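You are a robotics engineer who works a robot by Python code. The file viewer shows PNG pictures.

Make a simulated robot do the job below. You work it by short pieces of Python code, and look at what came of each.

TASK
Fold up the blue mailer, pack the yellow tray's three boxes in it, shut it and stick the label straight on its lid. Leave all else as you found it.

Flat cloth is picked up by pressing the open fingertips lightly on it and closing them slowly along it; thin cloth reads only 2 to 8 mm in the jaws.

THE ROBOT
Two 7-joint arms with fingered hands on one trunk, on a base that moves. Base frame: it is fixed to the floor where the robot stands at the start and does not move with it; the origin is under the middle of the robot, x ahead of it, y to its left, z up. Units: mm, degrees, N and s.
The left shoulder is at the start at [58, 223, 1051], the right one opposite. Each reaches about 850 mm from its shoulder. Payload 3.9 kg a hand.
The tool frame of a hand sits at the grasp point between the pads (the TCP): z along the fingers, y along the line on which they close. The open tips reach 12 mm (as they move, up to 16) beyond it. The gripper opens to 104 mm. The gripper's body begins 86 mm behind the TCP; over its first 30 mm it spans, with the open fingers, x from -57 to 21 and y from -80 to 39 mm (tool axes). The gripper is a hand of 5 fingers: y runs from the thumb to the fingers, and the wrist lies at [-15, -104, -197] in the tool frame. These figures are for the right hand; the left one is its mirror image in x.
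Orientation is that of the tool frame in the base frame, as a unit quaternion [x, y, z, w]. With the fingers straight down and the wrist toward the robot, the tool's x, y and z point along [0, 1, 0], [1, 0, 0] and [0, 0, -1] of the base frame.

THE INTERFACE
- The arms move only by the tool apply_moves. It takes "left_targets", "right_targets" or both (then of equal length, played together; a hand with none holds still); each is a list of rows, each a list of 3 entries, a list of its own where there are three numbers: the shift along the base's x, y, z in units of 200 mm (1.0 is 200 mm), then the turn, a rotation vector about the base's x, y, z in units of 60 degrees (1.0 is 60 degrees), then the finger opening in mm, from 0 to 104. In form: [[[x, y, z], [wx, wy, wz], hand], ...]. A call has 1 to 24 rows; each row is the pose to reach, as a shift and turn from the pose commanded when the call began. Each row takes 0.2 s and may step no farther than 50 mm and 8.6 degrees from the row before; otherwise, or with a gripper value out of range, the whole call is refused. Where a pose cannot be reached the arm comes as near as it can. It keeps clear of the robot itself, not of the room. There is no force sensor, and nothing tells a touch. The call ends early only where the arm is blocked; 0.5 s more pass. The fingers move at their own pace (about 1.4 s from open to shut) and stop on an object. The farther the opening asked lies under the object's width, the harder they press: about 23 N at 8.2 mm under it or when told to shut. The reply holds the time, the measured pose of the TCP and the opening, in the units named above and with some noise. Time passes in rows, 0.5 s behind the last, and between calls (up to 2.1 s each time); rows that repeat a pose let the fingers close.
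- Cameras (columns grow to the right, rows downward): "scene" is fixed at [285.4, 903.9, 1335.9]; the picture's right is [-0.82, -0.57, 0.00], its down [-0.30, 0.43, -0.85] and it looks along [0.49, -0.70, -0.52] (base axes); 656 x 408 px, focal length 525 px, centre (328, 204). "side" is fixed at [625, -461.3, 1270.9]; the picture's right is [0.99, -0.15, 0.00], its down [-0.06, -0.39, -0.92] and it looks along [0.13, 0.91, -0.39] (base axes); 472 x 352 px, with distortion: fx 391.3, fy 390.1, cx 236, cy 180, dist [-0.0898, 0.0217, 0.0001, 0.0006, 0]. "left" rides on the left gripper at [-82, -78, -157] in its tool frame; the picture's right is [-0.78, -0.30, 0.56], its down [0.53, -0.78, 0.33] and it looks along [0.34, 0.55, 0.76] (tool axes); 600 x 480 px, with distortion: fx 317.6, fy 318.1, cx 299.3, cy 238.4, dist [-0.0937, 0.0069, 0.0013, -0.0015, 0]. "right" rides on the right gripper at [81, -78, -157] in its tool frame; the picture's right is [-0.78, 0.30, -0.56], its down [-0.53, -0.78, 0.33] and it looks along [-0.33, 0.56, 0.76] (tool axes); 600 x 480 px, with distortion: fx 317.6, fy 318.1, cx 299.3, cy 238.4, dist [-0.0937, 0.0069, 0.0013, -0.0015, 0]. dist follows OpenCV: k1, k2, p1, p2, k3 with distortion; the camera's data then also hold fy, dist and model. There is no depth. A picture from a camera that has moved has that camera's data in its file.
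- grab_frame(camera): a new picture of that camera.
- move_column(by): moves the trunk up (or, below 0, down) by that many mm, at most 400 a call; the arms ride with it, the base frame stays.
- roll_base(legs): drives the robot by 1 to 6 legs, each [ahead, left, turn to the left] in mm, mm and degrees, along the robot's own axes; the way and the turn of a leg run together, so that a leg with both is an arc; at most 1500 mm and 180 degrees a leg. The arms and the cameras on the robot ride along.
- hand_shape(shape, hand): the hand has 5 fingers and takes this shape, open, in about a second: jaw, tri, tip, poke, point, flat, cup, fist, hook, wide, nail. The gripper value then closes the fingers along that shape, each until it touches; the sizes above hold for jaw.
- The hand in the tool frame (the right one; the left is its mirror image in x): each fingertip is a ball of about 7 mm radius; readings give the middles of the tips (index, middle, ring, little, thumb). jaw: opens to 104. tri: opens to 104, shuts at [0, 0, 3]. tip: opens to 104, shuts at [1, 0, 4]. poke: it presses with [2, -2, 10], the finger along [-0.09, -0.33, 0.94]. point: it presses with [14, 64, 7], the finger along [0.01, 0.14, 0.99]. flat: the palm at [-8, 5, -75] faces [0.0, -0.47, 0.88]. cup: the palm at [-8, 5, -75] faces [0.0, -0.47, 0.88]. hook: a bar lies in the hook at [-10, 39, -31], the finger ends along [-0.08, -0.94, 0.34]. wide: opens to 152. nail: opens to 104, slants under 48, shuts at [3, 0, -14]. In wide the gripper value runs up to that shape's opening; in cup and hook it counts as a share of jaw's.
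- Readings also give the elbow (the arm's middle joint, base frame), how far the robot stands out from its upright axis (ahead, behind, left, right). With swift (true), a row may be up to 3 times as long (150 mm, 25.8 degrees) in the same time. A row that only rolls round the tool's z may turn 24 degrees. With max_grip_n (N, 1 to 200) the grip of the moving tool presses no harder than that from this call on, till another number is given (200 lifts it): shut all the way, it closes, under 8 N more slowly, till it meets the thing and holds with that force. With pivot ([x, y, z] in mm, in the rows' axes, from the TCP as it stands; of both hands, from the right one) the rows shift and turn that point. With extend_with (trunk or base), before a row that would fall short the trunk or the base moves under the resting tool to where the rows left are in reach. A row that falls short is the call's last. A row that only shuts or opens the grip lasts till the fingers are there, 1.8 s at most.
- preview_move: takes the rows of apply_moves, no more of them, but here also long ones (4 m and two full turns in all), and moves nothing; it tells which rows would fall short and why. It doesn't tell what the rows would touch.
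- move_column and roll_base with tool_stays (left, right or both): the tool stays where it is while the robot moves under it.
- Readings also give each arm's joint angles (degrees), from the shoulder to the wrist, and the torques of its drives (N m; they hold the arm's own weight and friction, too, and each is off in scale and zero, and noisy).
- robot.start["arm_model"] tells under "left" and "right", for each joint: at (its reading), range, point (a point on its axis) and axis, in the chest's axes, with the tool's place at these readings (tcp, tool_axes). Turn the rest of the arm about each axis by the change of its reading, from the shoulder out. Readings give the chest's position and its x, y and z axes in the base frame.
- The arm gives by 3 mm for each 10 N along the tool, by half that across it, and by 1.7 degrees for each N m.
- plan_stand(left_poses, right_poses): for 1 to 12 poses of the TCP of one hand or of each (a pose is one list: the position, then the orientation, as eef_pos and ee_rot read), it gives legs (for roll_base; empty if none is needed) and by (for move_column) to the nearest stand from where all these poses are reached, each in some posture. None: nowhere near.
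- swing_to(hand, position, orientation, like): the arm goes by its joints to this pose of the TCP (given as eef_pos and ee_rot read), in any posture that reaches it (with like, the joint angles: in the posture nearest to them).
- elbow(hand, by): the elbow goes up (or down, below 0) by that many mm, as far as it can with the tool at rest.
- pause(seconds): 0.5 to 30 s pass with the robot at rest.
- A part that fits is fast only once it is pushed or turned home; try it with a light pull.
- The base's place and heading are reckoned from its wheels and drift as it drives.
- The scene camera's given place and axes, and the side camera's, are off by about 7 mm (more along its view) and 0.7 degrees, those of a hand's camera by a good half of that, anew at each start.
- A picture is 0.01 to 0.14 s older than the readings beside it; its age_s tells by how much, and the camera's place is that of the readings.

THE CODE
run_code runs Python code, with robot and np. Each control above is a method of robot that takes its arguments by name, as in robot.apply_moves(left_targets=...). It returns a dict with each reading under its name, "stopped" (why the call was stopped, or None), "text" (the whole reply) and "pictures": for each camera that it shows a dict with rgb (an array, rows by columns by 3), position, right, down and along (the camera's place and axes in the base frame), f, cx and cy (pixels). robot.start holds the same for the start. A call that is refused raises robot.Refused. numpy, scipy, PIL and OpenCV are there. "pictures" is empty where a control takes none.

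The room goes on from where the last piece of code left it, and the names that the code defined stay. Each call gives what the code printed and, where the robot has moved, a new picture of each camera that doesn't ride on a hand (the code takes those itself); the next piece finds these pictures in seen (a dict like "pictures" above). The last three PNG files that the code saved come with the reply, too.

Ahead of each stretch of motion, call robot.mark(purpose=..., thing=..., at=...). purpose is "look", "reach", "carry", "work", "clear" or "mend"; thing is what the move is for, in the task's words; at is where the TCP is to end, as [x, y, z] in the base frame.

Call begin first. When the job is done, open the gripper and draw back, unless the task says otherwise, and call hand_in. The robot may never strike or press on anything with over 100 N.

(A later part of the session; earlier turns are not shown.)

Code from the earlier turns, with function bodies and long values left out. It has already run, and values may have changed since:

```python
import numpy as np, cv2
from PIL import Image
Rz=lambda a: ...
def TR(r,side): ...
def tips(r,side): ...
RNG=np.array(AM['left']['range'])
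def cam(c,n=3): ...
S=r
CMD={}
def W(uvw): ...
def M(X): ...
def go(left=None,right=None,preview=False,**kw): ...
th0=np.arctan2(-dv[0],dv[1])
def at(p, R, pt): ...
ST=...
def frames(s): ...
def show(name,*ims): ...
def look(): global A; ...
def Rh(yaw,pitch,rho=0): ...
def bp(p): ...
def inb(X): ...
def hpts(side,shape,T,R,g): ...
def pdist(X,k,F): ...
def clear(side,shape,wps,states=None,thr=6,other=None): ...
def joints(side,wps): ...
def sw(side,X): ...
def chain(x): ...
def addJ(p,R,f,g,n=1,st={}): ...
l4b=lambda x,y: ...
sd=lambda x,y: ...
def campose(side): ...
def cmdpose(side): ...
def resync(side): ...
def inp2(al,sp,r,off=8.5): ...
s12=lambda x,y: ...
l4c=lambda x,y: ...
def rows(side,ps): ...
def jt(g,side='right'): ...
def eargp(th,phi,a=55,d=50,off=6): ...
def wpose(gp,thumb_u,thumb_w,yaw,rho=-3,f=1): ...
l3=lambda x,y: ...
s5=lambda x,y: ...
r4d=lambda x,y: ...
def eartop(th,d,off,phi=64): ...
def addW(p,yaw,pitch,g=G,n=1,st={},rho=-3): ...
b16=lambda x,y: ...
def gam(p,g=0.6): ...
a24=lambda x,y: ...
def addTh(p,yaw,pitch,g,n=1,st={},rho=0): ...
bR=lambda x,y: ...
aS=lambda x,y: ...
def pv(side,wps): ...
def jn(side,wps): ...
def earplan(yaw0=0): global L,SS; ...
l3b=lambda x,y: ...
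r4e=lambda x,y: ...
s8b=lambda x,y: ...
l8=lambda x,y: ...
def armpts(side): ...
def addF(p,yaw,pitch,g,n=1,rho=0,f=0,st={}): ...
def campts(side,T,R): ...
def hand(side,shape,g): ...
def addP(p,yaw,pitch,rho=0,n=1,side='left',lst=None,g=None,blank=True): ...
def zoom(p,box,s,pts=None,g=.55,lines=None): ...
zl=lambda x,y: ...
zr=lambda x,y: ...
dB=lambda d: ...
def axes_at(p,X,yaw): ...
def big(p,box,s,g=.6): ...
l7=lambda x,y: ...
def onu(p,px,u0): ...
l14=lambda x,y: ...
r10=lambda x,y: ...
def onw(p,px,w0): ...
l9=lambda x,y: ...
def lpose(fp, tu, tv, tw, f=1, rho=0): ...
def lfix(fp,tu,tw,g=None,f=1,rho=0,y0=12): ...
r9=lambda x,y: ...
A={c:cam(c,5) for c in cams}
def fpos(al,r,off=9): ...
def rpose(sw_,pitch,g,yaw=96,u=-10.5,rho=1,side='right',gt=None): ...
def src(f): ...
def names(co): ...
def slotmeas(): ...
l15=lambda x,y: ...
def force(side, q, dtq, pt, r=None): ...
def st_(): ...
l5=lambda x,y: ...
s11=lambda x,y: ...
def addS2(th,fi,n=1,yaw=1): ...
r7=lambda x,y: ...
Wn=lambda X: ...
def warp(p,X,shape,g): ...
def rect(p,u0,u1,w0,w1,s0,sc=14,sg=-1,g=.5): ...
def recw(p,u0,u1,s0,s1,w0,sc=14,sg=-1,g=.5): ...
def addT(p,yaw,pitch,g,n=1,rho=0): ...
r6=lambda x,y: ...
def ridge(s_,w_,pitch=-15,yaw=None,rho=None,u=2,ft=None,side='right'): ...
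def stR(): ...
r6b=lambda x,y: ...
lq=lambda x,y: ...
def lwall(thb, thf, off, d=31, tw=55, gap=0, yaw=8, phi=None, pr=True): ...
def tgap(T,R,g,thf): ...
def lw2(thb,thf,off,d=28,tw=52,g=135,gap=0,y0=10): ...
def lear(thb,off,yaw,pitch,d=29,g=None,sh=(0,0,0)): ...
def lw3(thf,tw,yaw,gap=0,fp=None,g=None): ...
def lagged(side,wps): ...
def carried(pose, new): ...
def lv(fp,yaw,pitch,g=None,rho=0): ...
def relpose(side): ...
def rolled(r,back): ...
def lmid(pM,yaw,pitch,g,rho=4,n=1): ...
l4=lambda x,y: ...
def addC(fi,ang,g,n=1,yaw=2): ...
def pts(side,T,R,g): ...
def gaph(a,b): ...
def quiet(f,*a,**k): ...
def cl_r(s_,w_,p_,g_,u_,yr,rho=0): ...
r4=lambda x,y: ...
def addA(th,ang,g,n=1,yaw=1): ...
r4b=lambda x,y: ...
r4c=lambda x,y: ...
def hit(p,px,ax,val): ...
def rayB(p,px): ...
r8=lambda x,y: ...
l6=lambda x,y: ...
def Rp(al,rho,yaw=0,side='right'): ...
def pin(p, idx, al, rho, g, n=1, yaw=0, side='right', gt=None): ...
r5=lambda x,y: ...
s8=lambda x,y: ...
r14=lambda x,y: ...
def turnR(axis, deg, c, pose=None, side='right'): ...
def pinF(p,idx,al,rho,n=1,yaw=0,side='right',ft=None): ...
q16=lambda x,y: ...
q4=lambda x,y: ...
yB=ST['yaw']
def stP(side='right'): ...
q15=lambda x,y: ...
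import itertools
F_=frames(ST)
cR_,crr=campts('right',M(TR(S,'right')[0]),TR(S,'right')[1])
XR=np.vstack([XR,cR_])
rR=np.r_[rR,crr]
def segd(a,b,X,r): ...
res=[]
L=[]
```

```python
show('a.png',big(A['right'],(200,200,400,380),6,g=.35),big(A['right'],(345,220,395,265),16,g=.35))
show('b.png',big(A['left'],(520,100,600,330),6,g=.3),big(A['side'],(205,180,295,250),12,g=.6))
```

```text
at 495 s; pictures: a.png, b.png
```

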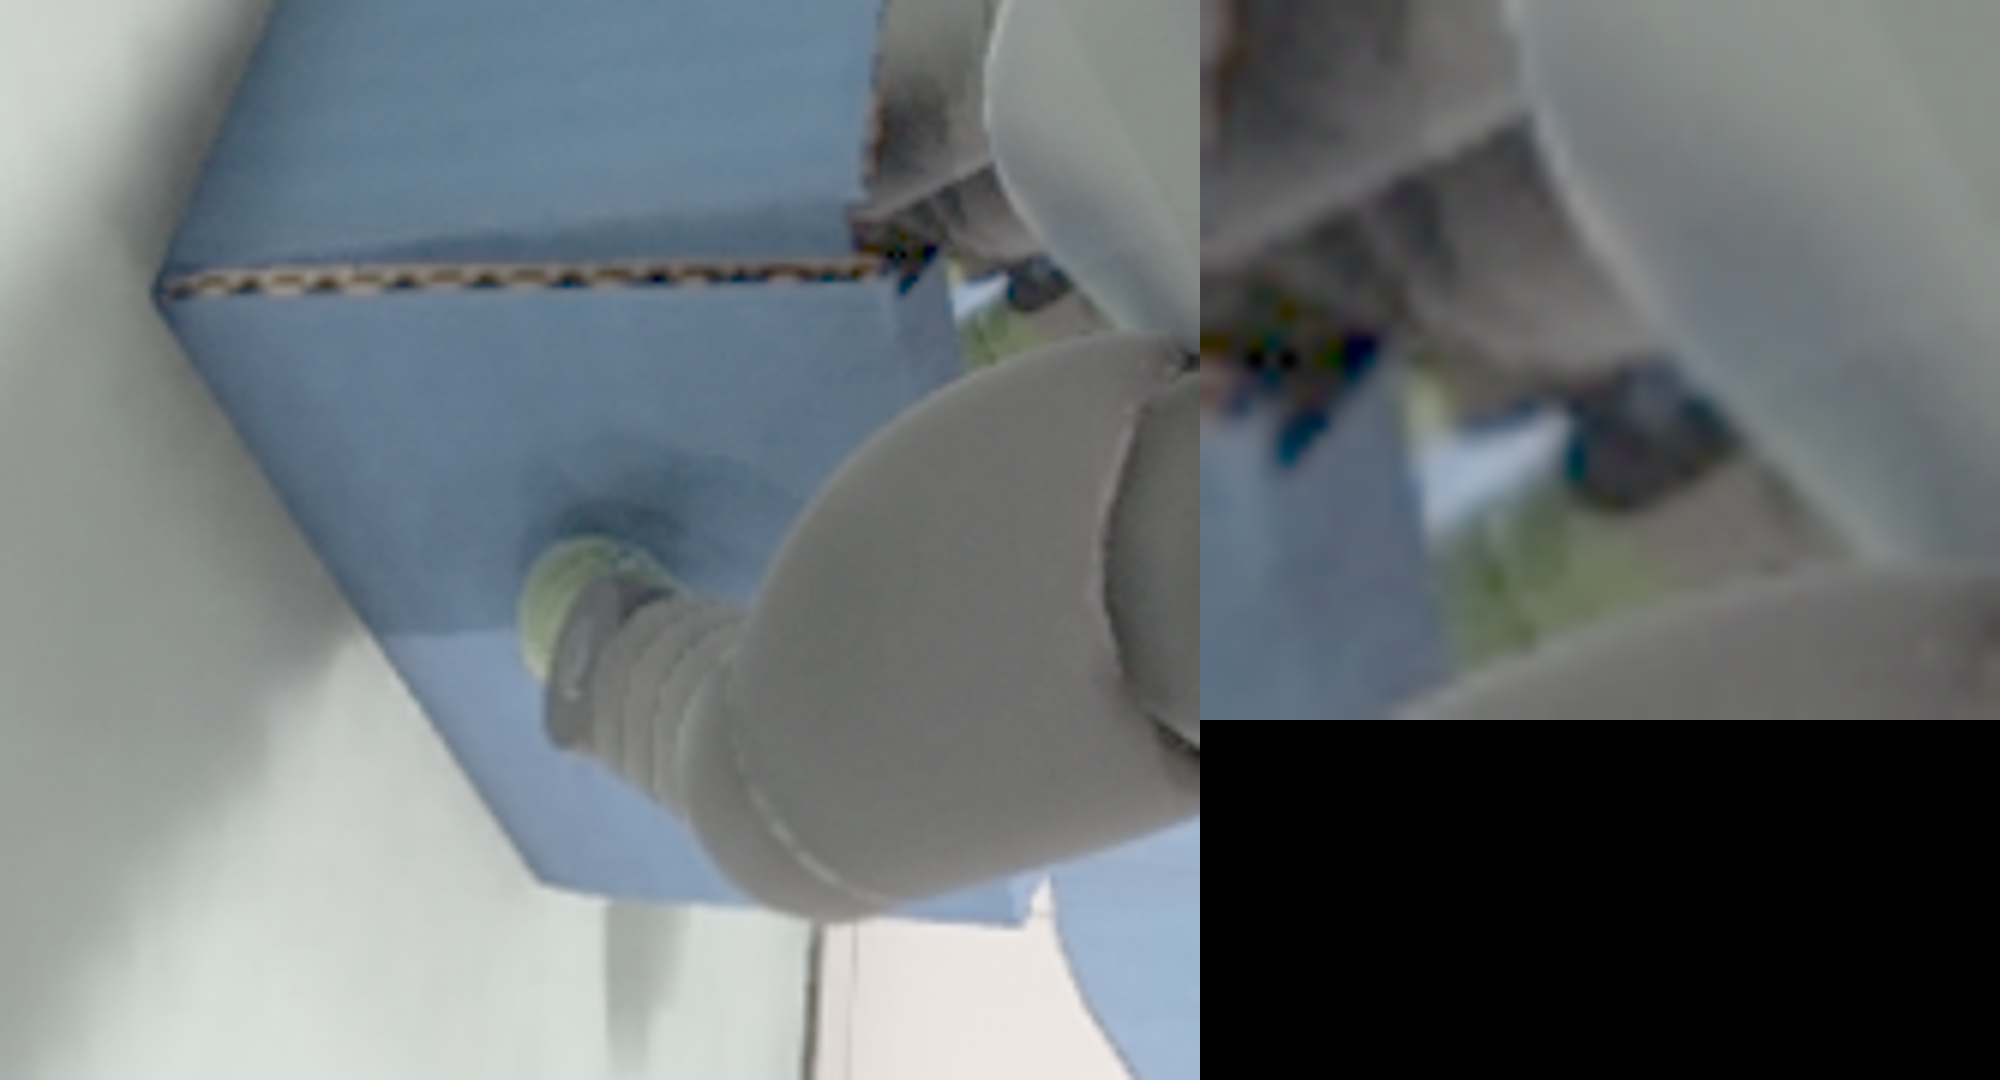

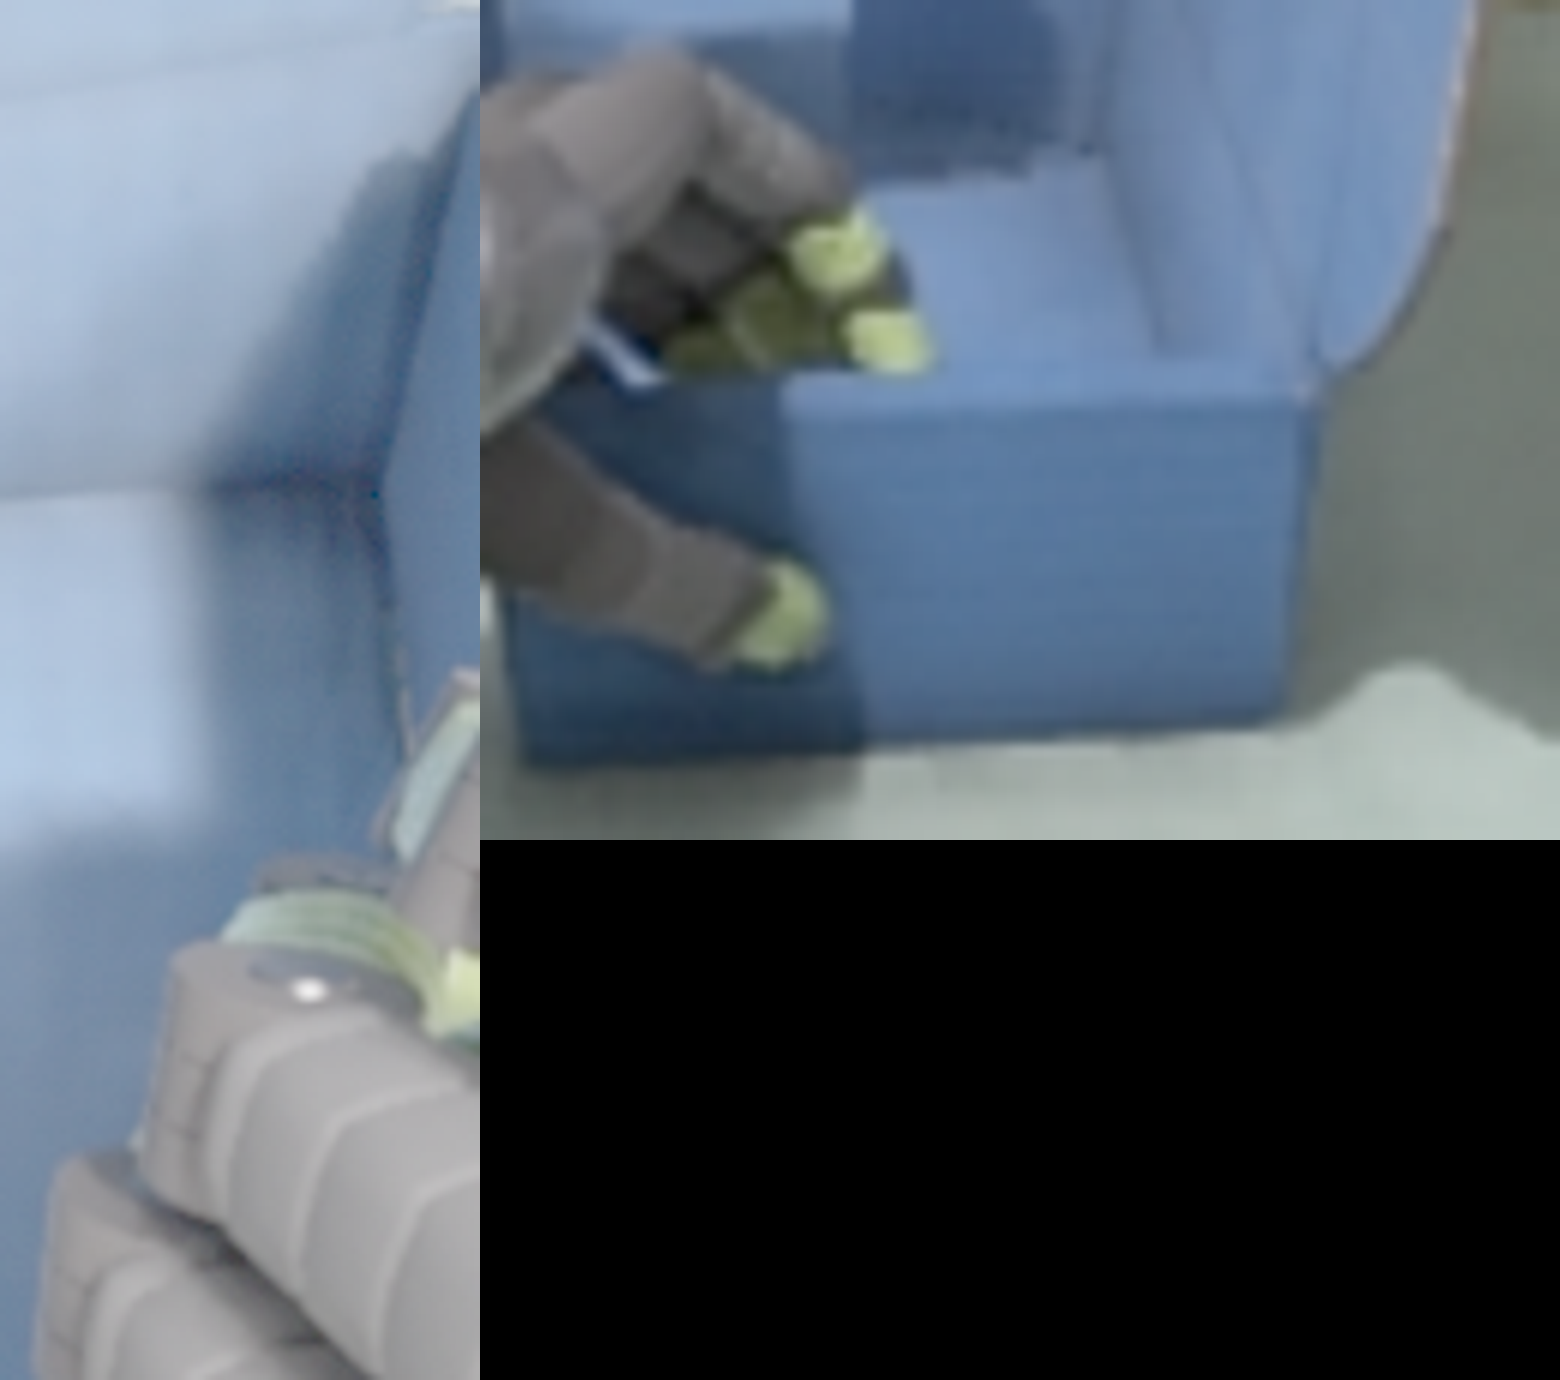

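```python
L=[];SS=[]
addT([-28,15,96],-5,4,110,5,rho=2)
addT([-5,-30,92],-50,8,100,6,rho=3)
addF([35,-101,90],-75,12,100,4,rho=3,f=1)
Rr=[(M(CMD['right'][0])+dB([0,4.5,8]),None,None,6)]
go(left=L,right=Rr); look(); stP()
show('l.png',big(A['left'],(200,130,440,330),6,g=.35))
```

```text
[[32.9, 3.5, 98.3], [34.6, 20.6, 97.8], [36.6, 37.0, 102.3], [-90.6, 20.8, 90.7]]
[[26.8, -77.6, 96.6], [39.9, -66.7, 96.5], [53.0, -56.3, 101.5], [-41.3, 14.1, 81.9]]
[[19.0, -105.0, 90.0], [35.0, -101.0, 90.0], [51.0, -97.0, 95.0], [63.0, -87.0, 114.0], [-4.0, 6.0, 67.0]]
left tcp [ 85.1  -46.44  82.21] err [-1.13 -0.13  0.71] 0.3deg g 99.4 q [ 82.  17. -88.  62. 118. -47. -55.] tq [21.31, -0.29, 6.94, 1.05, 0.59, 0.92, -0.14]
   tips [[84.7, -103.6, 90.6], [102.0, -101.6, 89.8], [116.3, -99.1, 95.2], [132.3, -92.8, 114.3], [79.2, 10.4, 67.9]]
right tcp [  43.99 -100.03   31.01] err [0.1  0.78 3.99] 0.6deg g 13.8 q [ 42.  43. -55. 104.  55. -37. -46.] tq [8.85, 3.9, 2.92, 3.08, 0.46, 0.1, 0.38]
   tips [[42.5, -87.3, 26.5], [56.2, -88.8, 37.3], [65.9, -90.5, 48.4], [71.9, -94.2, 69.9], [46.2, -107.7, 31.0]]
  >> left joints allow a turn about the tool's z of: [40.0, -20.0]
  >> right joints allow a turn about the tool's z of: [80.0, -230.0]
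[[-27.1, 11.0, 27.5], [-13.4, 11.5, 38.3], [-3.5, 11.2, 49.4], [2.9, 8.5, 70.9], [-20.5, -8.6, 32.0]] [[6.1, 11.7, 3.2], [-11.3, 13.2, 3.4], [-25.9, 14.2, 0.9], [-44.4, 14.5, -12.1], [-3.1, -7.3, 1.0]]
F (array([-1.6, -2.9,  8.7]), array([-0.5,  0. ,  0.3,  0.1, -0.1,  0.1,  0. ]))
at 499 s; pictures: scene, side, a.png, b.png, l.png
```

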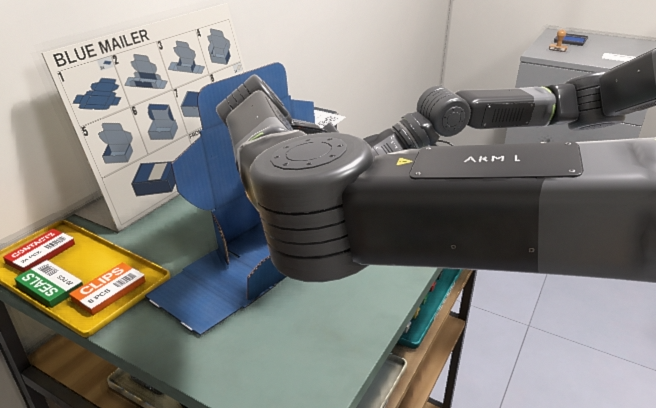

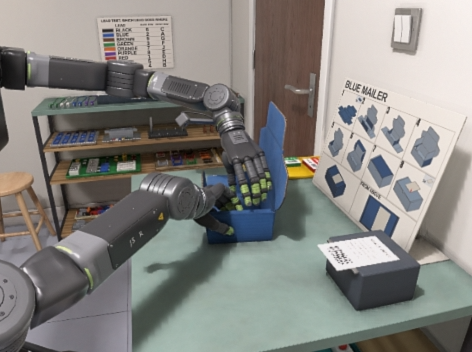

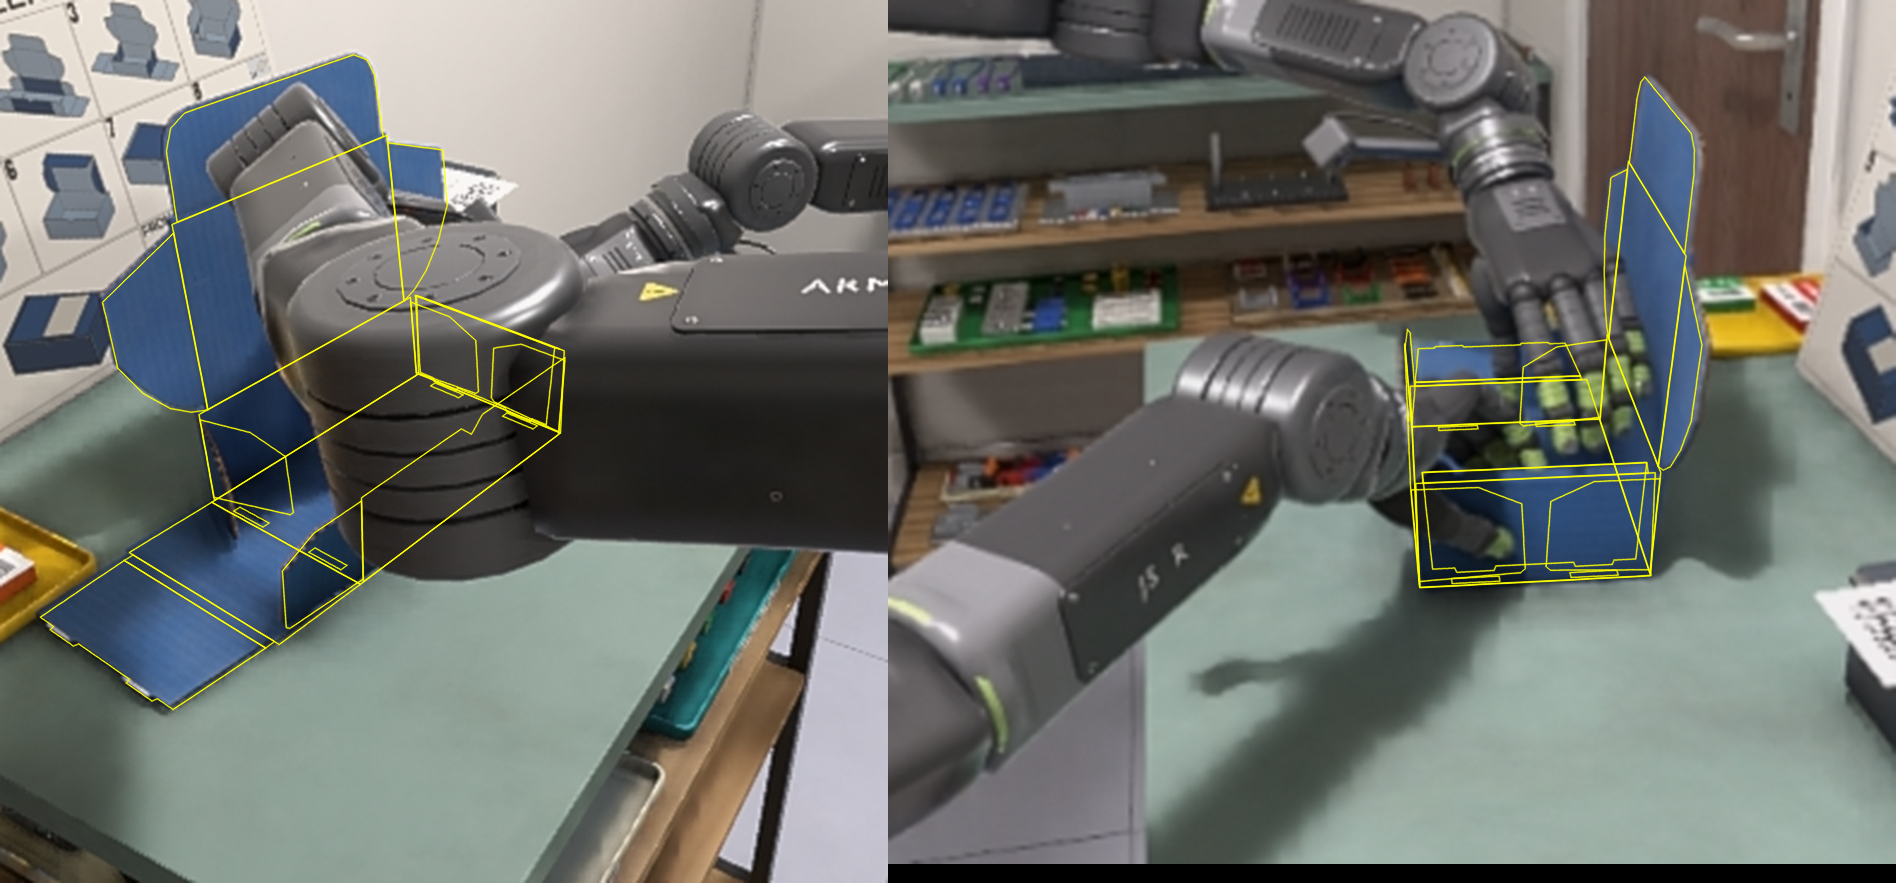

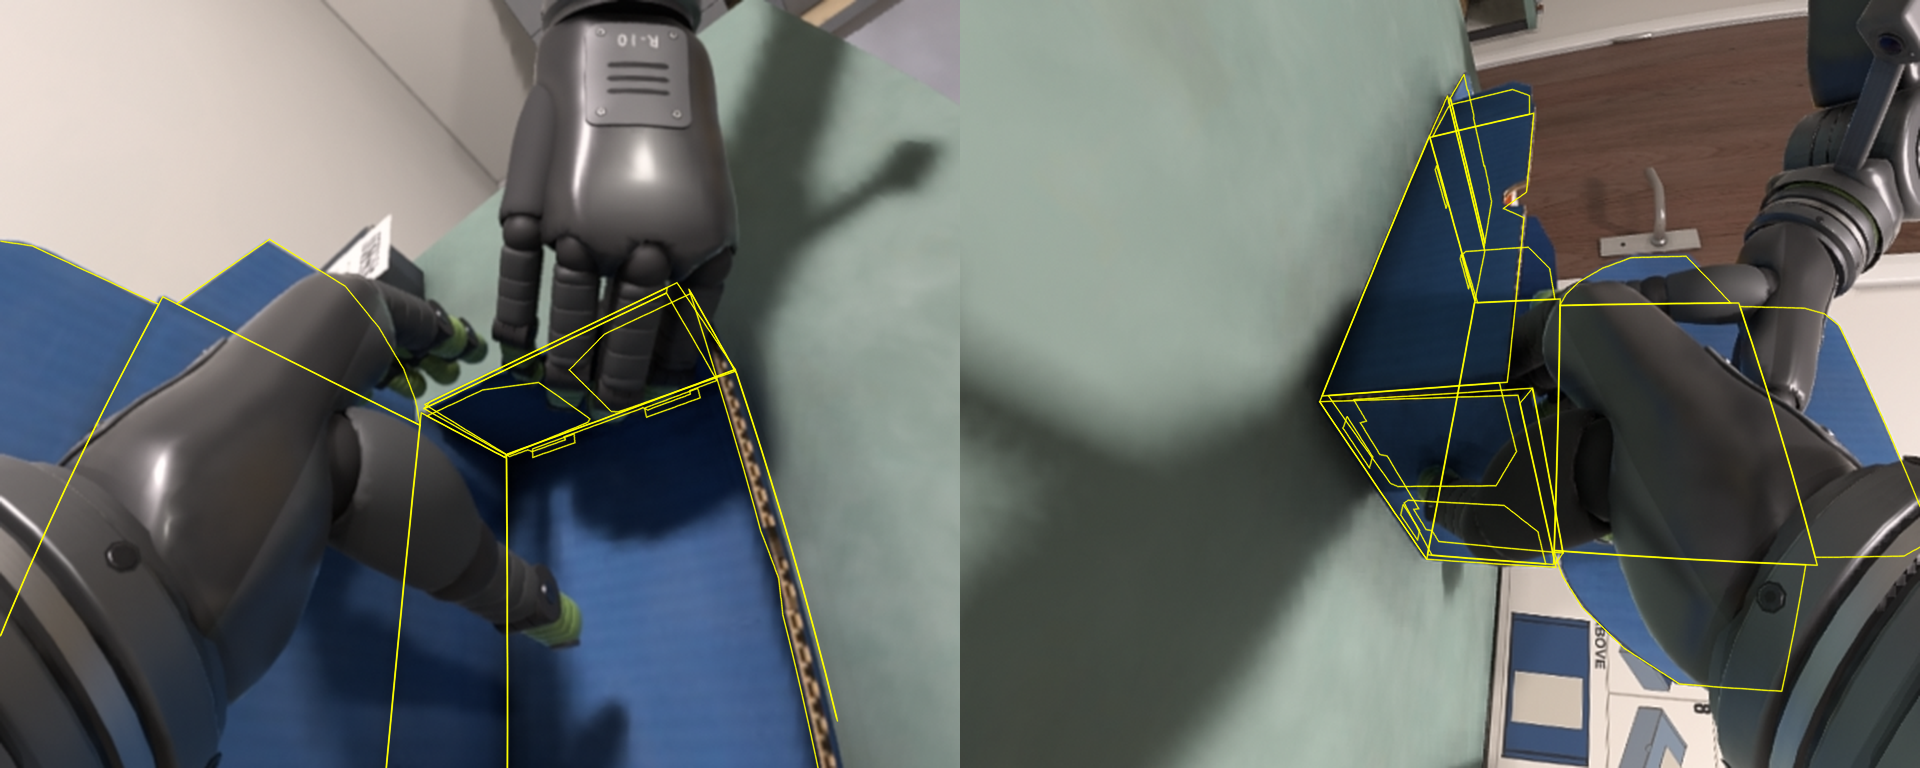

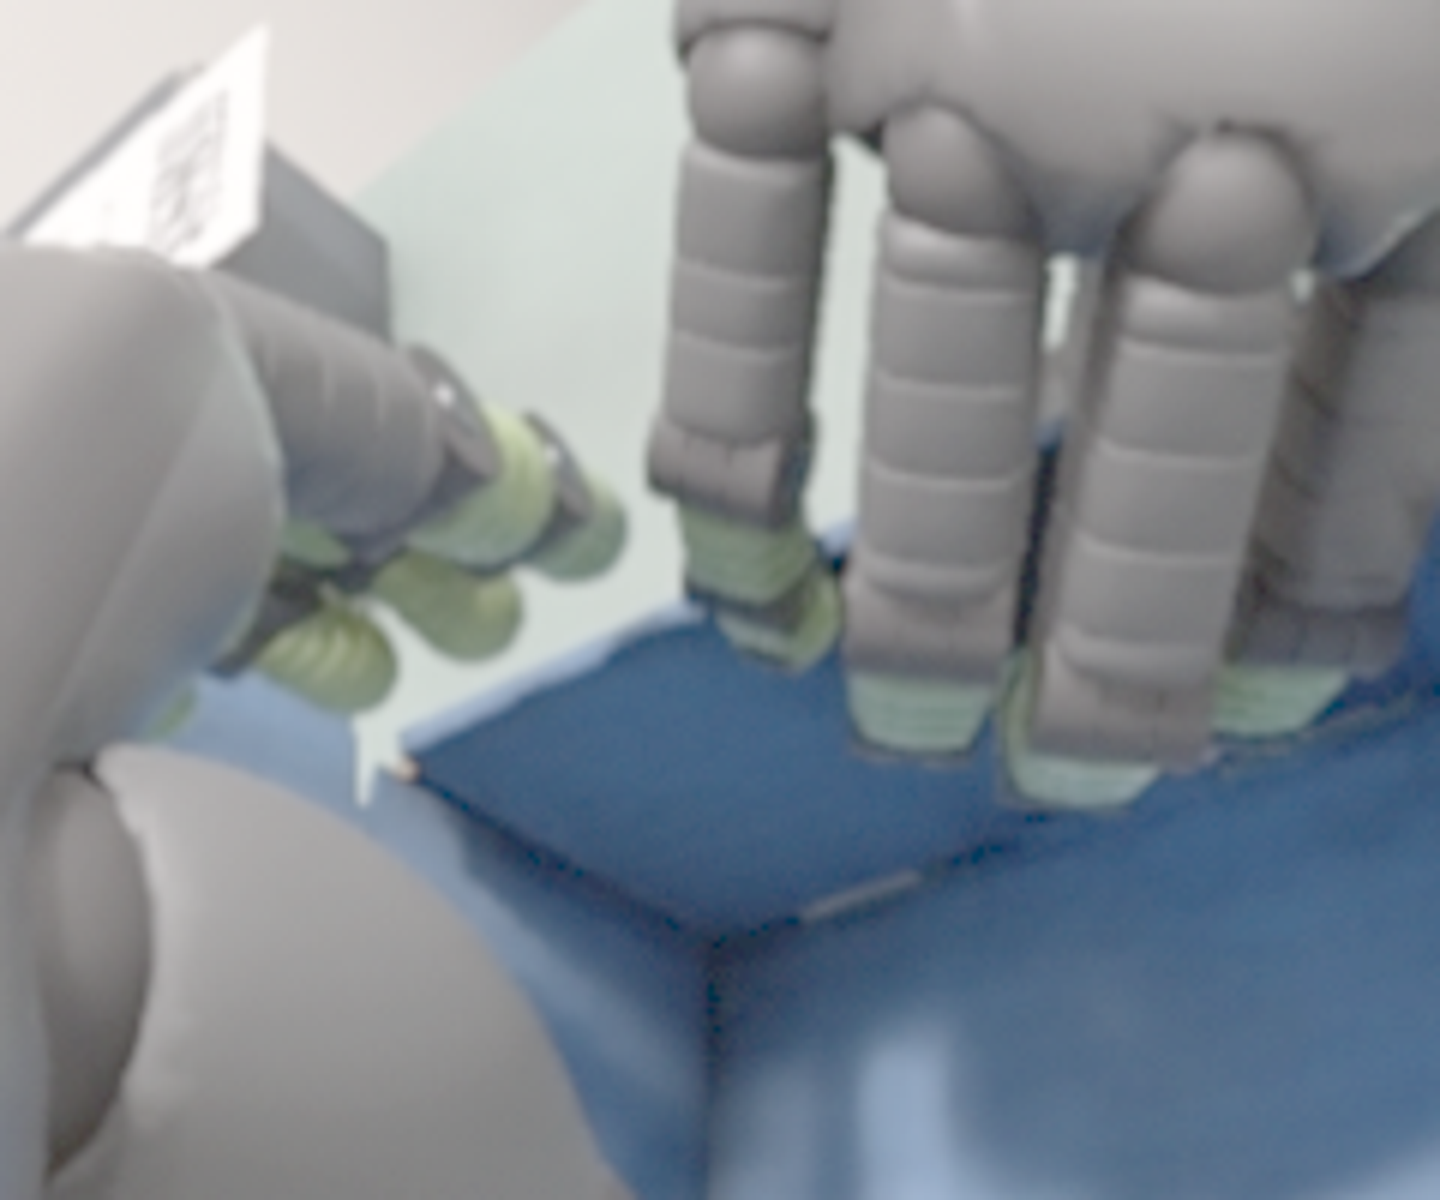

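```python
P=cam('left',16)
def st(p,box,s,lo=1,hi=99.5):
    im=Image.fromarray(np.clip(p['rgb'],0,255).astype(np.uint8)).crop(box); a=np.array(im.resize((im.width*s,im.height*s),Image.BICUBIC)).astype(float)
    l,h=np.percentile(a,lo),np.percentile(a,hi); return (np.clip((a-l)/(h-l),0,1)**.7*255).astype(np.uint8)
show('l.png',st(P,(310,255,385,300),22))
show('a.png',st(P,(380,225,460,270),20))
ST_=dict(ST); print(P['rgb'].dtype, inb(M(P['position'])))
for x in range(336,354,4): print(x,[np.round(P['rgb'][y,x]).astype(int).tolist() for y in range(272,286)])
show('b.png',big(A['scene'],(140,280,220,340),16,g=.8))
```

```text
uint8 [[-98.4   35.91 216.38]]
336 [[4, 12, 29], [4, 12, 29], [4, 11, 28], [4, 11, 28], [4, 10, 26], [3, 10, 25], [3, 9, 24], [5, 10, 23], [11, 16, 27], [14, 19, 28], [9, 13, 22], [3, 8, 16], [2, 6, 16], [3, 7, 17]]
340 [[4, 12, 28], [4, 11, 28], [3, 11, 26], [3, 10, 25], [3, 9, 24], [4, 10, 24], [7, 13, 25], [13, 18, 28], [14, 19, 28], [7, 12, 19], [2, 7, 15], [1, 6, 15], [2, 7, 16], [3, 8, 18]]
344 [[4, 11, 28], [3, 11, 27], [3, 10, 26], [3, 9, 24], [4, 10, 24], [8, 13, 26], [12, 17, 27], [9, 14, 23], [4, 9, 17], [2, 7, 15], [2, 6, 16], [3, 8, 18], [4, 9, 21], [4, 10, 23]]
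348 [[3, 11, 27], [3, 10, 26], [3, 9, 24], [5, 11, 25], [10, 15, 28], [12, 18, 28], [7, 12, 21], [3, 8, 16], [2, 7, 16], [3, 7, 18], [3, 8, 20], [4, 9, 22], [4, 10, 23], [4, 11, 24]]
352 [[3, 10, 26], [3, 10, 25], [4, 10, 23], [7, 12, 24], [9, 15, 25], [5, 11, 20], [3, 9, 19], [3, 9, 20], [3, 9, 22], [4, 10, 24], [4, 11, 25], [4, 11, 26], [5, 12, 27], [5, 13, 28]]
at 499 s; pictures: l.png, a.png, b.png
```

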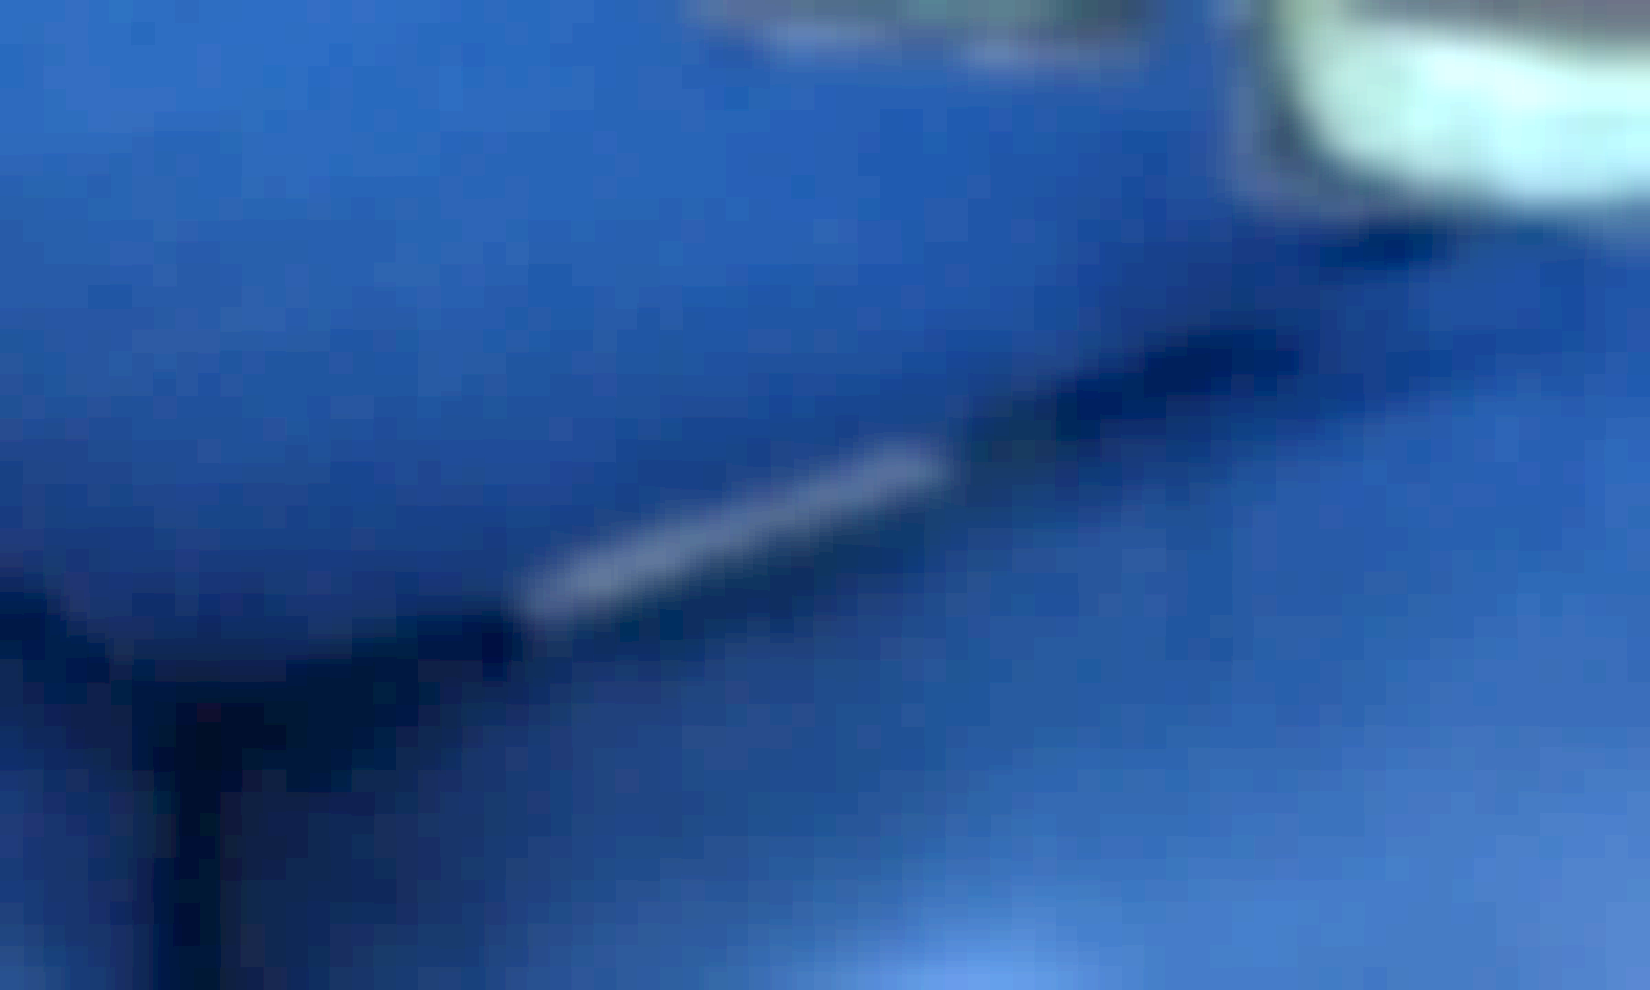

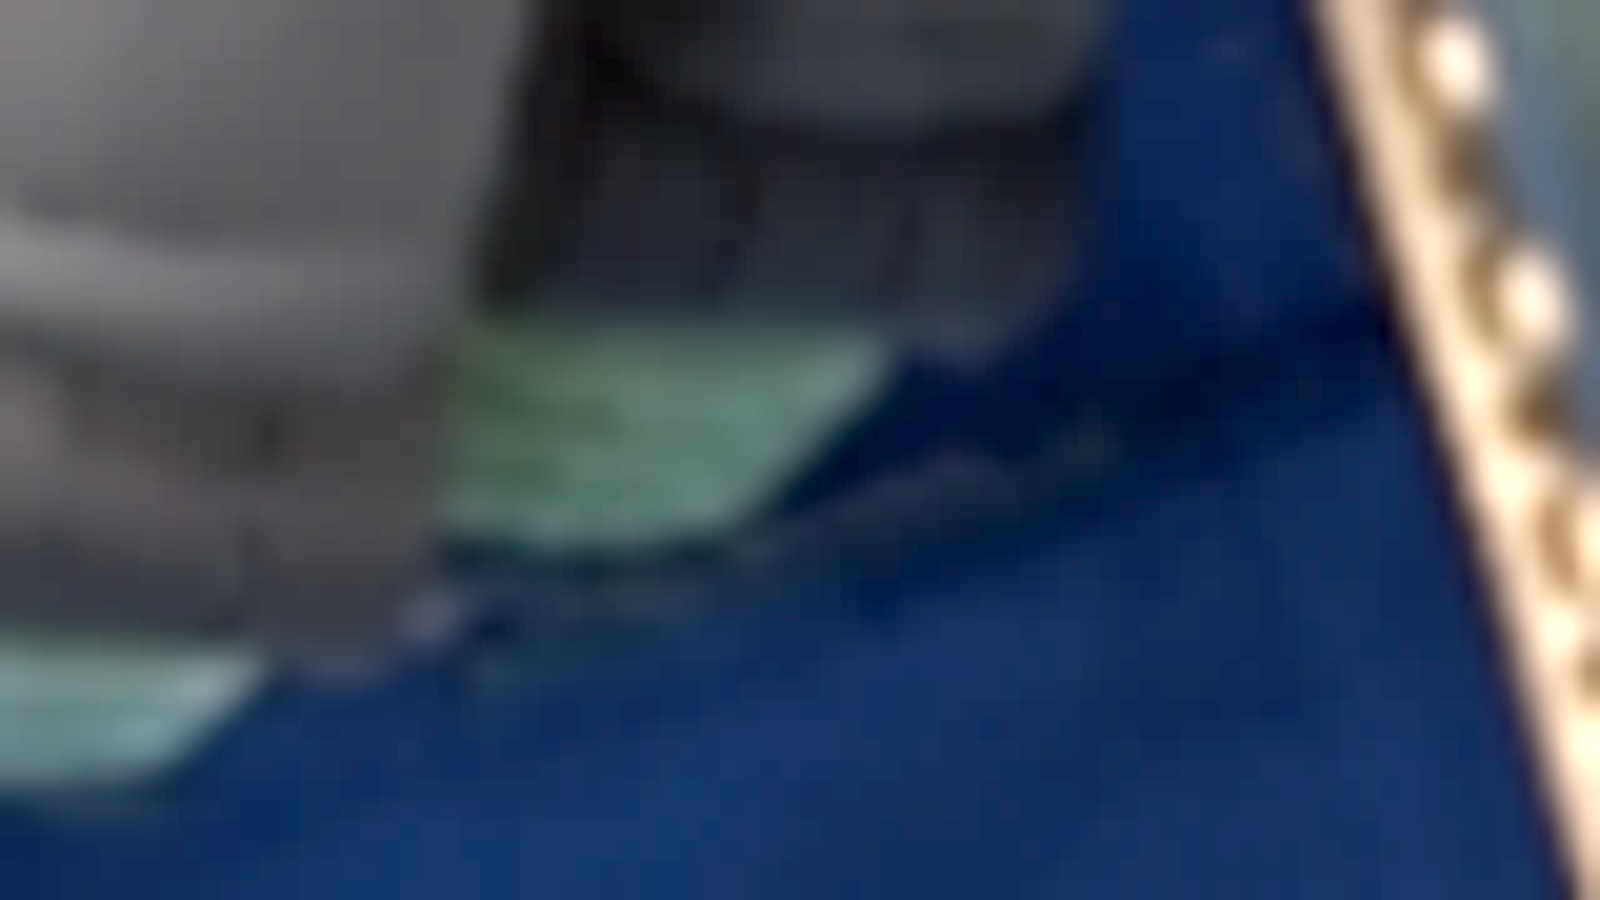

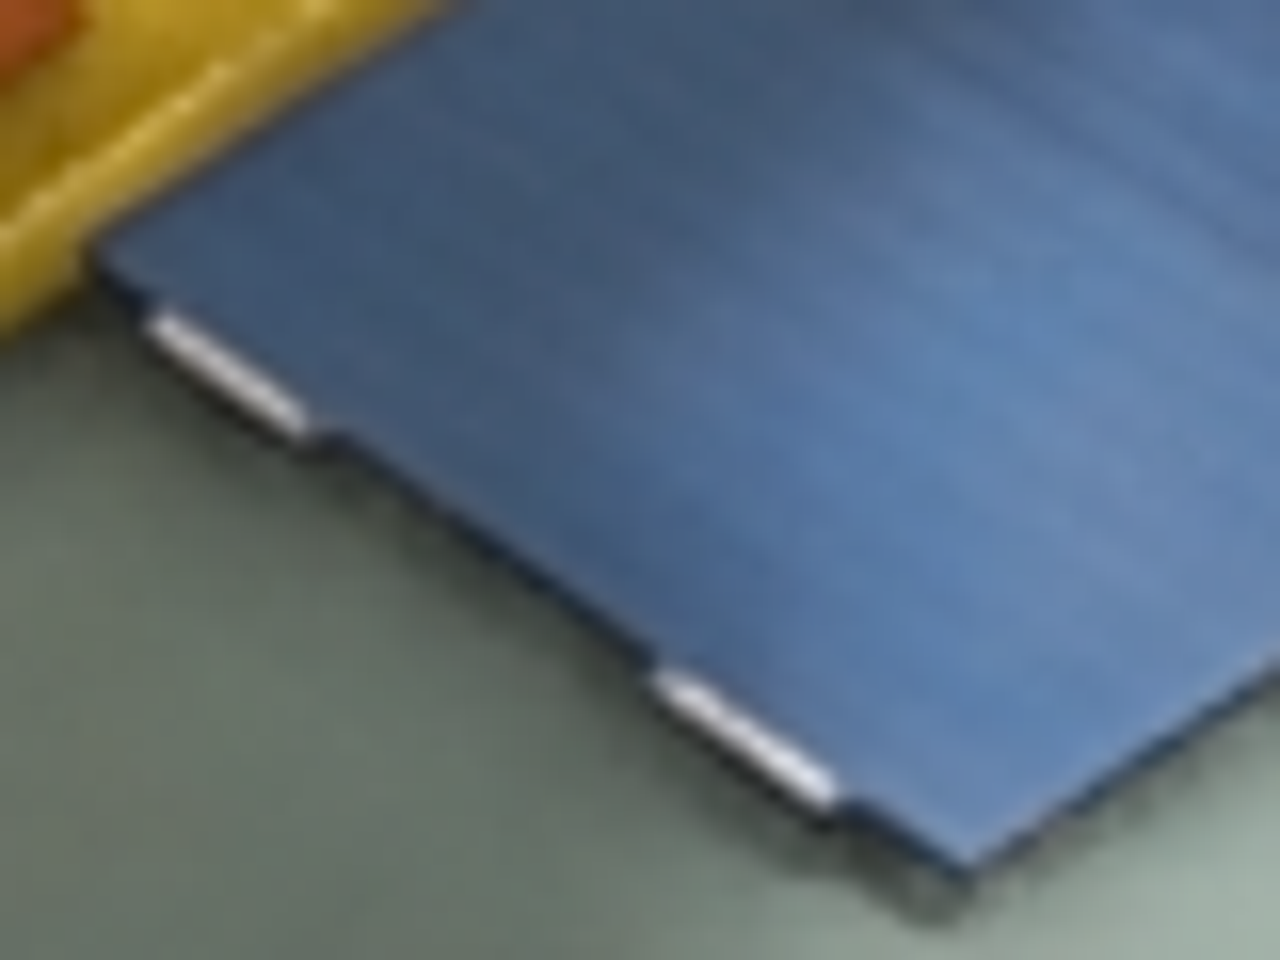

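```python
XL=inb(M(tips(S,'left'))); print(XL.round(1).tolist()); tqL=np.array(S['left_joint torques']); P0=P
T=M(CMD['left'][0])+dB([36.5-XL[1,0],-102.3-XL[1,1],0])
L=[(T+[0,0,80-XL[1,2]],None,None,2),(T+[0,0,68-XL[1,2]]+dB([1.5,-1,0]),None,None,5),(None,None,None,1)]
robot.mark(purpose='work',thing='blue mailer right side wall: press its top down',at=[float(x) for x in W(L[1][0])])
go(left=L); look(); stP()
def stL():
    X=M(tips(S,'left')); print('L',np.c_[inb(X)[:,0],sw('right',X)].round(1).tolist(),np.round(S['left_fingertips'],1).tolist())
    print('FL',force('left',S['left_joint angles'],np.array(S['left_joint torques'])-tqL,[5,57,8]))
stL()
P=cam('left',12); show('l.png',st(P,(290,225,390,300),12),big(A['right'],(335,215,395,275),15,g=.35))
```

```text
[[17.0, -105.9, 90.6], [33.8, -101.5, 89.8], [47.6, -97.0, 95.2], [62.5, -88.4, 114.3], [-5.1, 6.0, 67.9]]
left tcp [ 88.55 -49.54  64.91] err [-1.61 -0.88  5.24] 1.1deg g 99.9 q [ 79.  15. -87.  60. 118. -46. -59.] tq [16.23, -0.78, 3.36, -0.26, -0.27, 0.27, -0.23]
   tips [[88.2, -106.9, 75.0], [106.1, -105.9, 76.1], [119.7, -101.9, 79.2], [135.5, -95.3, 98.3], [82.7, 7.0, 49.4]]
right tcp [  43.95 -100.43   31.01] err [0.07 0.39 3.99] 0.5deg g 14.1 q [ 42.  43. -55. 104.  55. -37. -46.] tq [8.83, 3.49, 2.4, 4.71, 0.69, 0.09, 0.34]
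   tips [[42.5, -87.7, 26.6], [56.2, -89.3, 37.3], [65.9, -91.0, 48.4], [70.4, -94.0, 69.2], [46.2, -108.1, 31.0]]
  >> left joints allow a turn about the tool's z of: [30.0, -20.0]
[[-27.1, 10.6, 27.6], [-13.4, 11.0, 38.3], [-3.5, 10.7, 49.4], [1.5, 8.4, 70.2], [-20.5, -9.0, 32.0]] [[6.1, 11.7, 3.2], [-11.3, 13.2, 3.4], [-25.9, 14.2, 0.9], [-42.7, 14.9, -12.5], [-3.1, -7.3, 1.0]]
F (array([ 2.5, -2.7,  6.6]), array([-0.4,  0.1,  0. ,  0.3, -0.3,  0.1, -0. ]))
L [[20.9, -1.7, 76.0], [38.5, 1.8, 77.1], [51.3, 7.7, 80.2], [66.0, 16.6, 99.3], [-1.1, 110.2, 50.4]] [[-6.3, 57.8, 2.6], [11.6, 58.9, 2.8], [25.7, 57.1, 0.0], [43.2, 56.5, -18.8], [-0.2, -58.9, 2.3]]
FL (array([-1.5,  2.6,  9.5]), array([-0.2, -0.1,  0.2, -0.5,  0.2, -0.1, -0. ]))
at 501 s; pictures: scene, side, a.png, b.png
```

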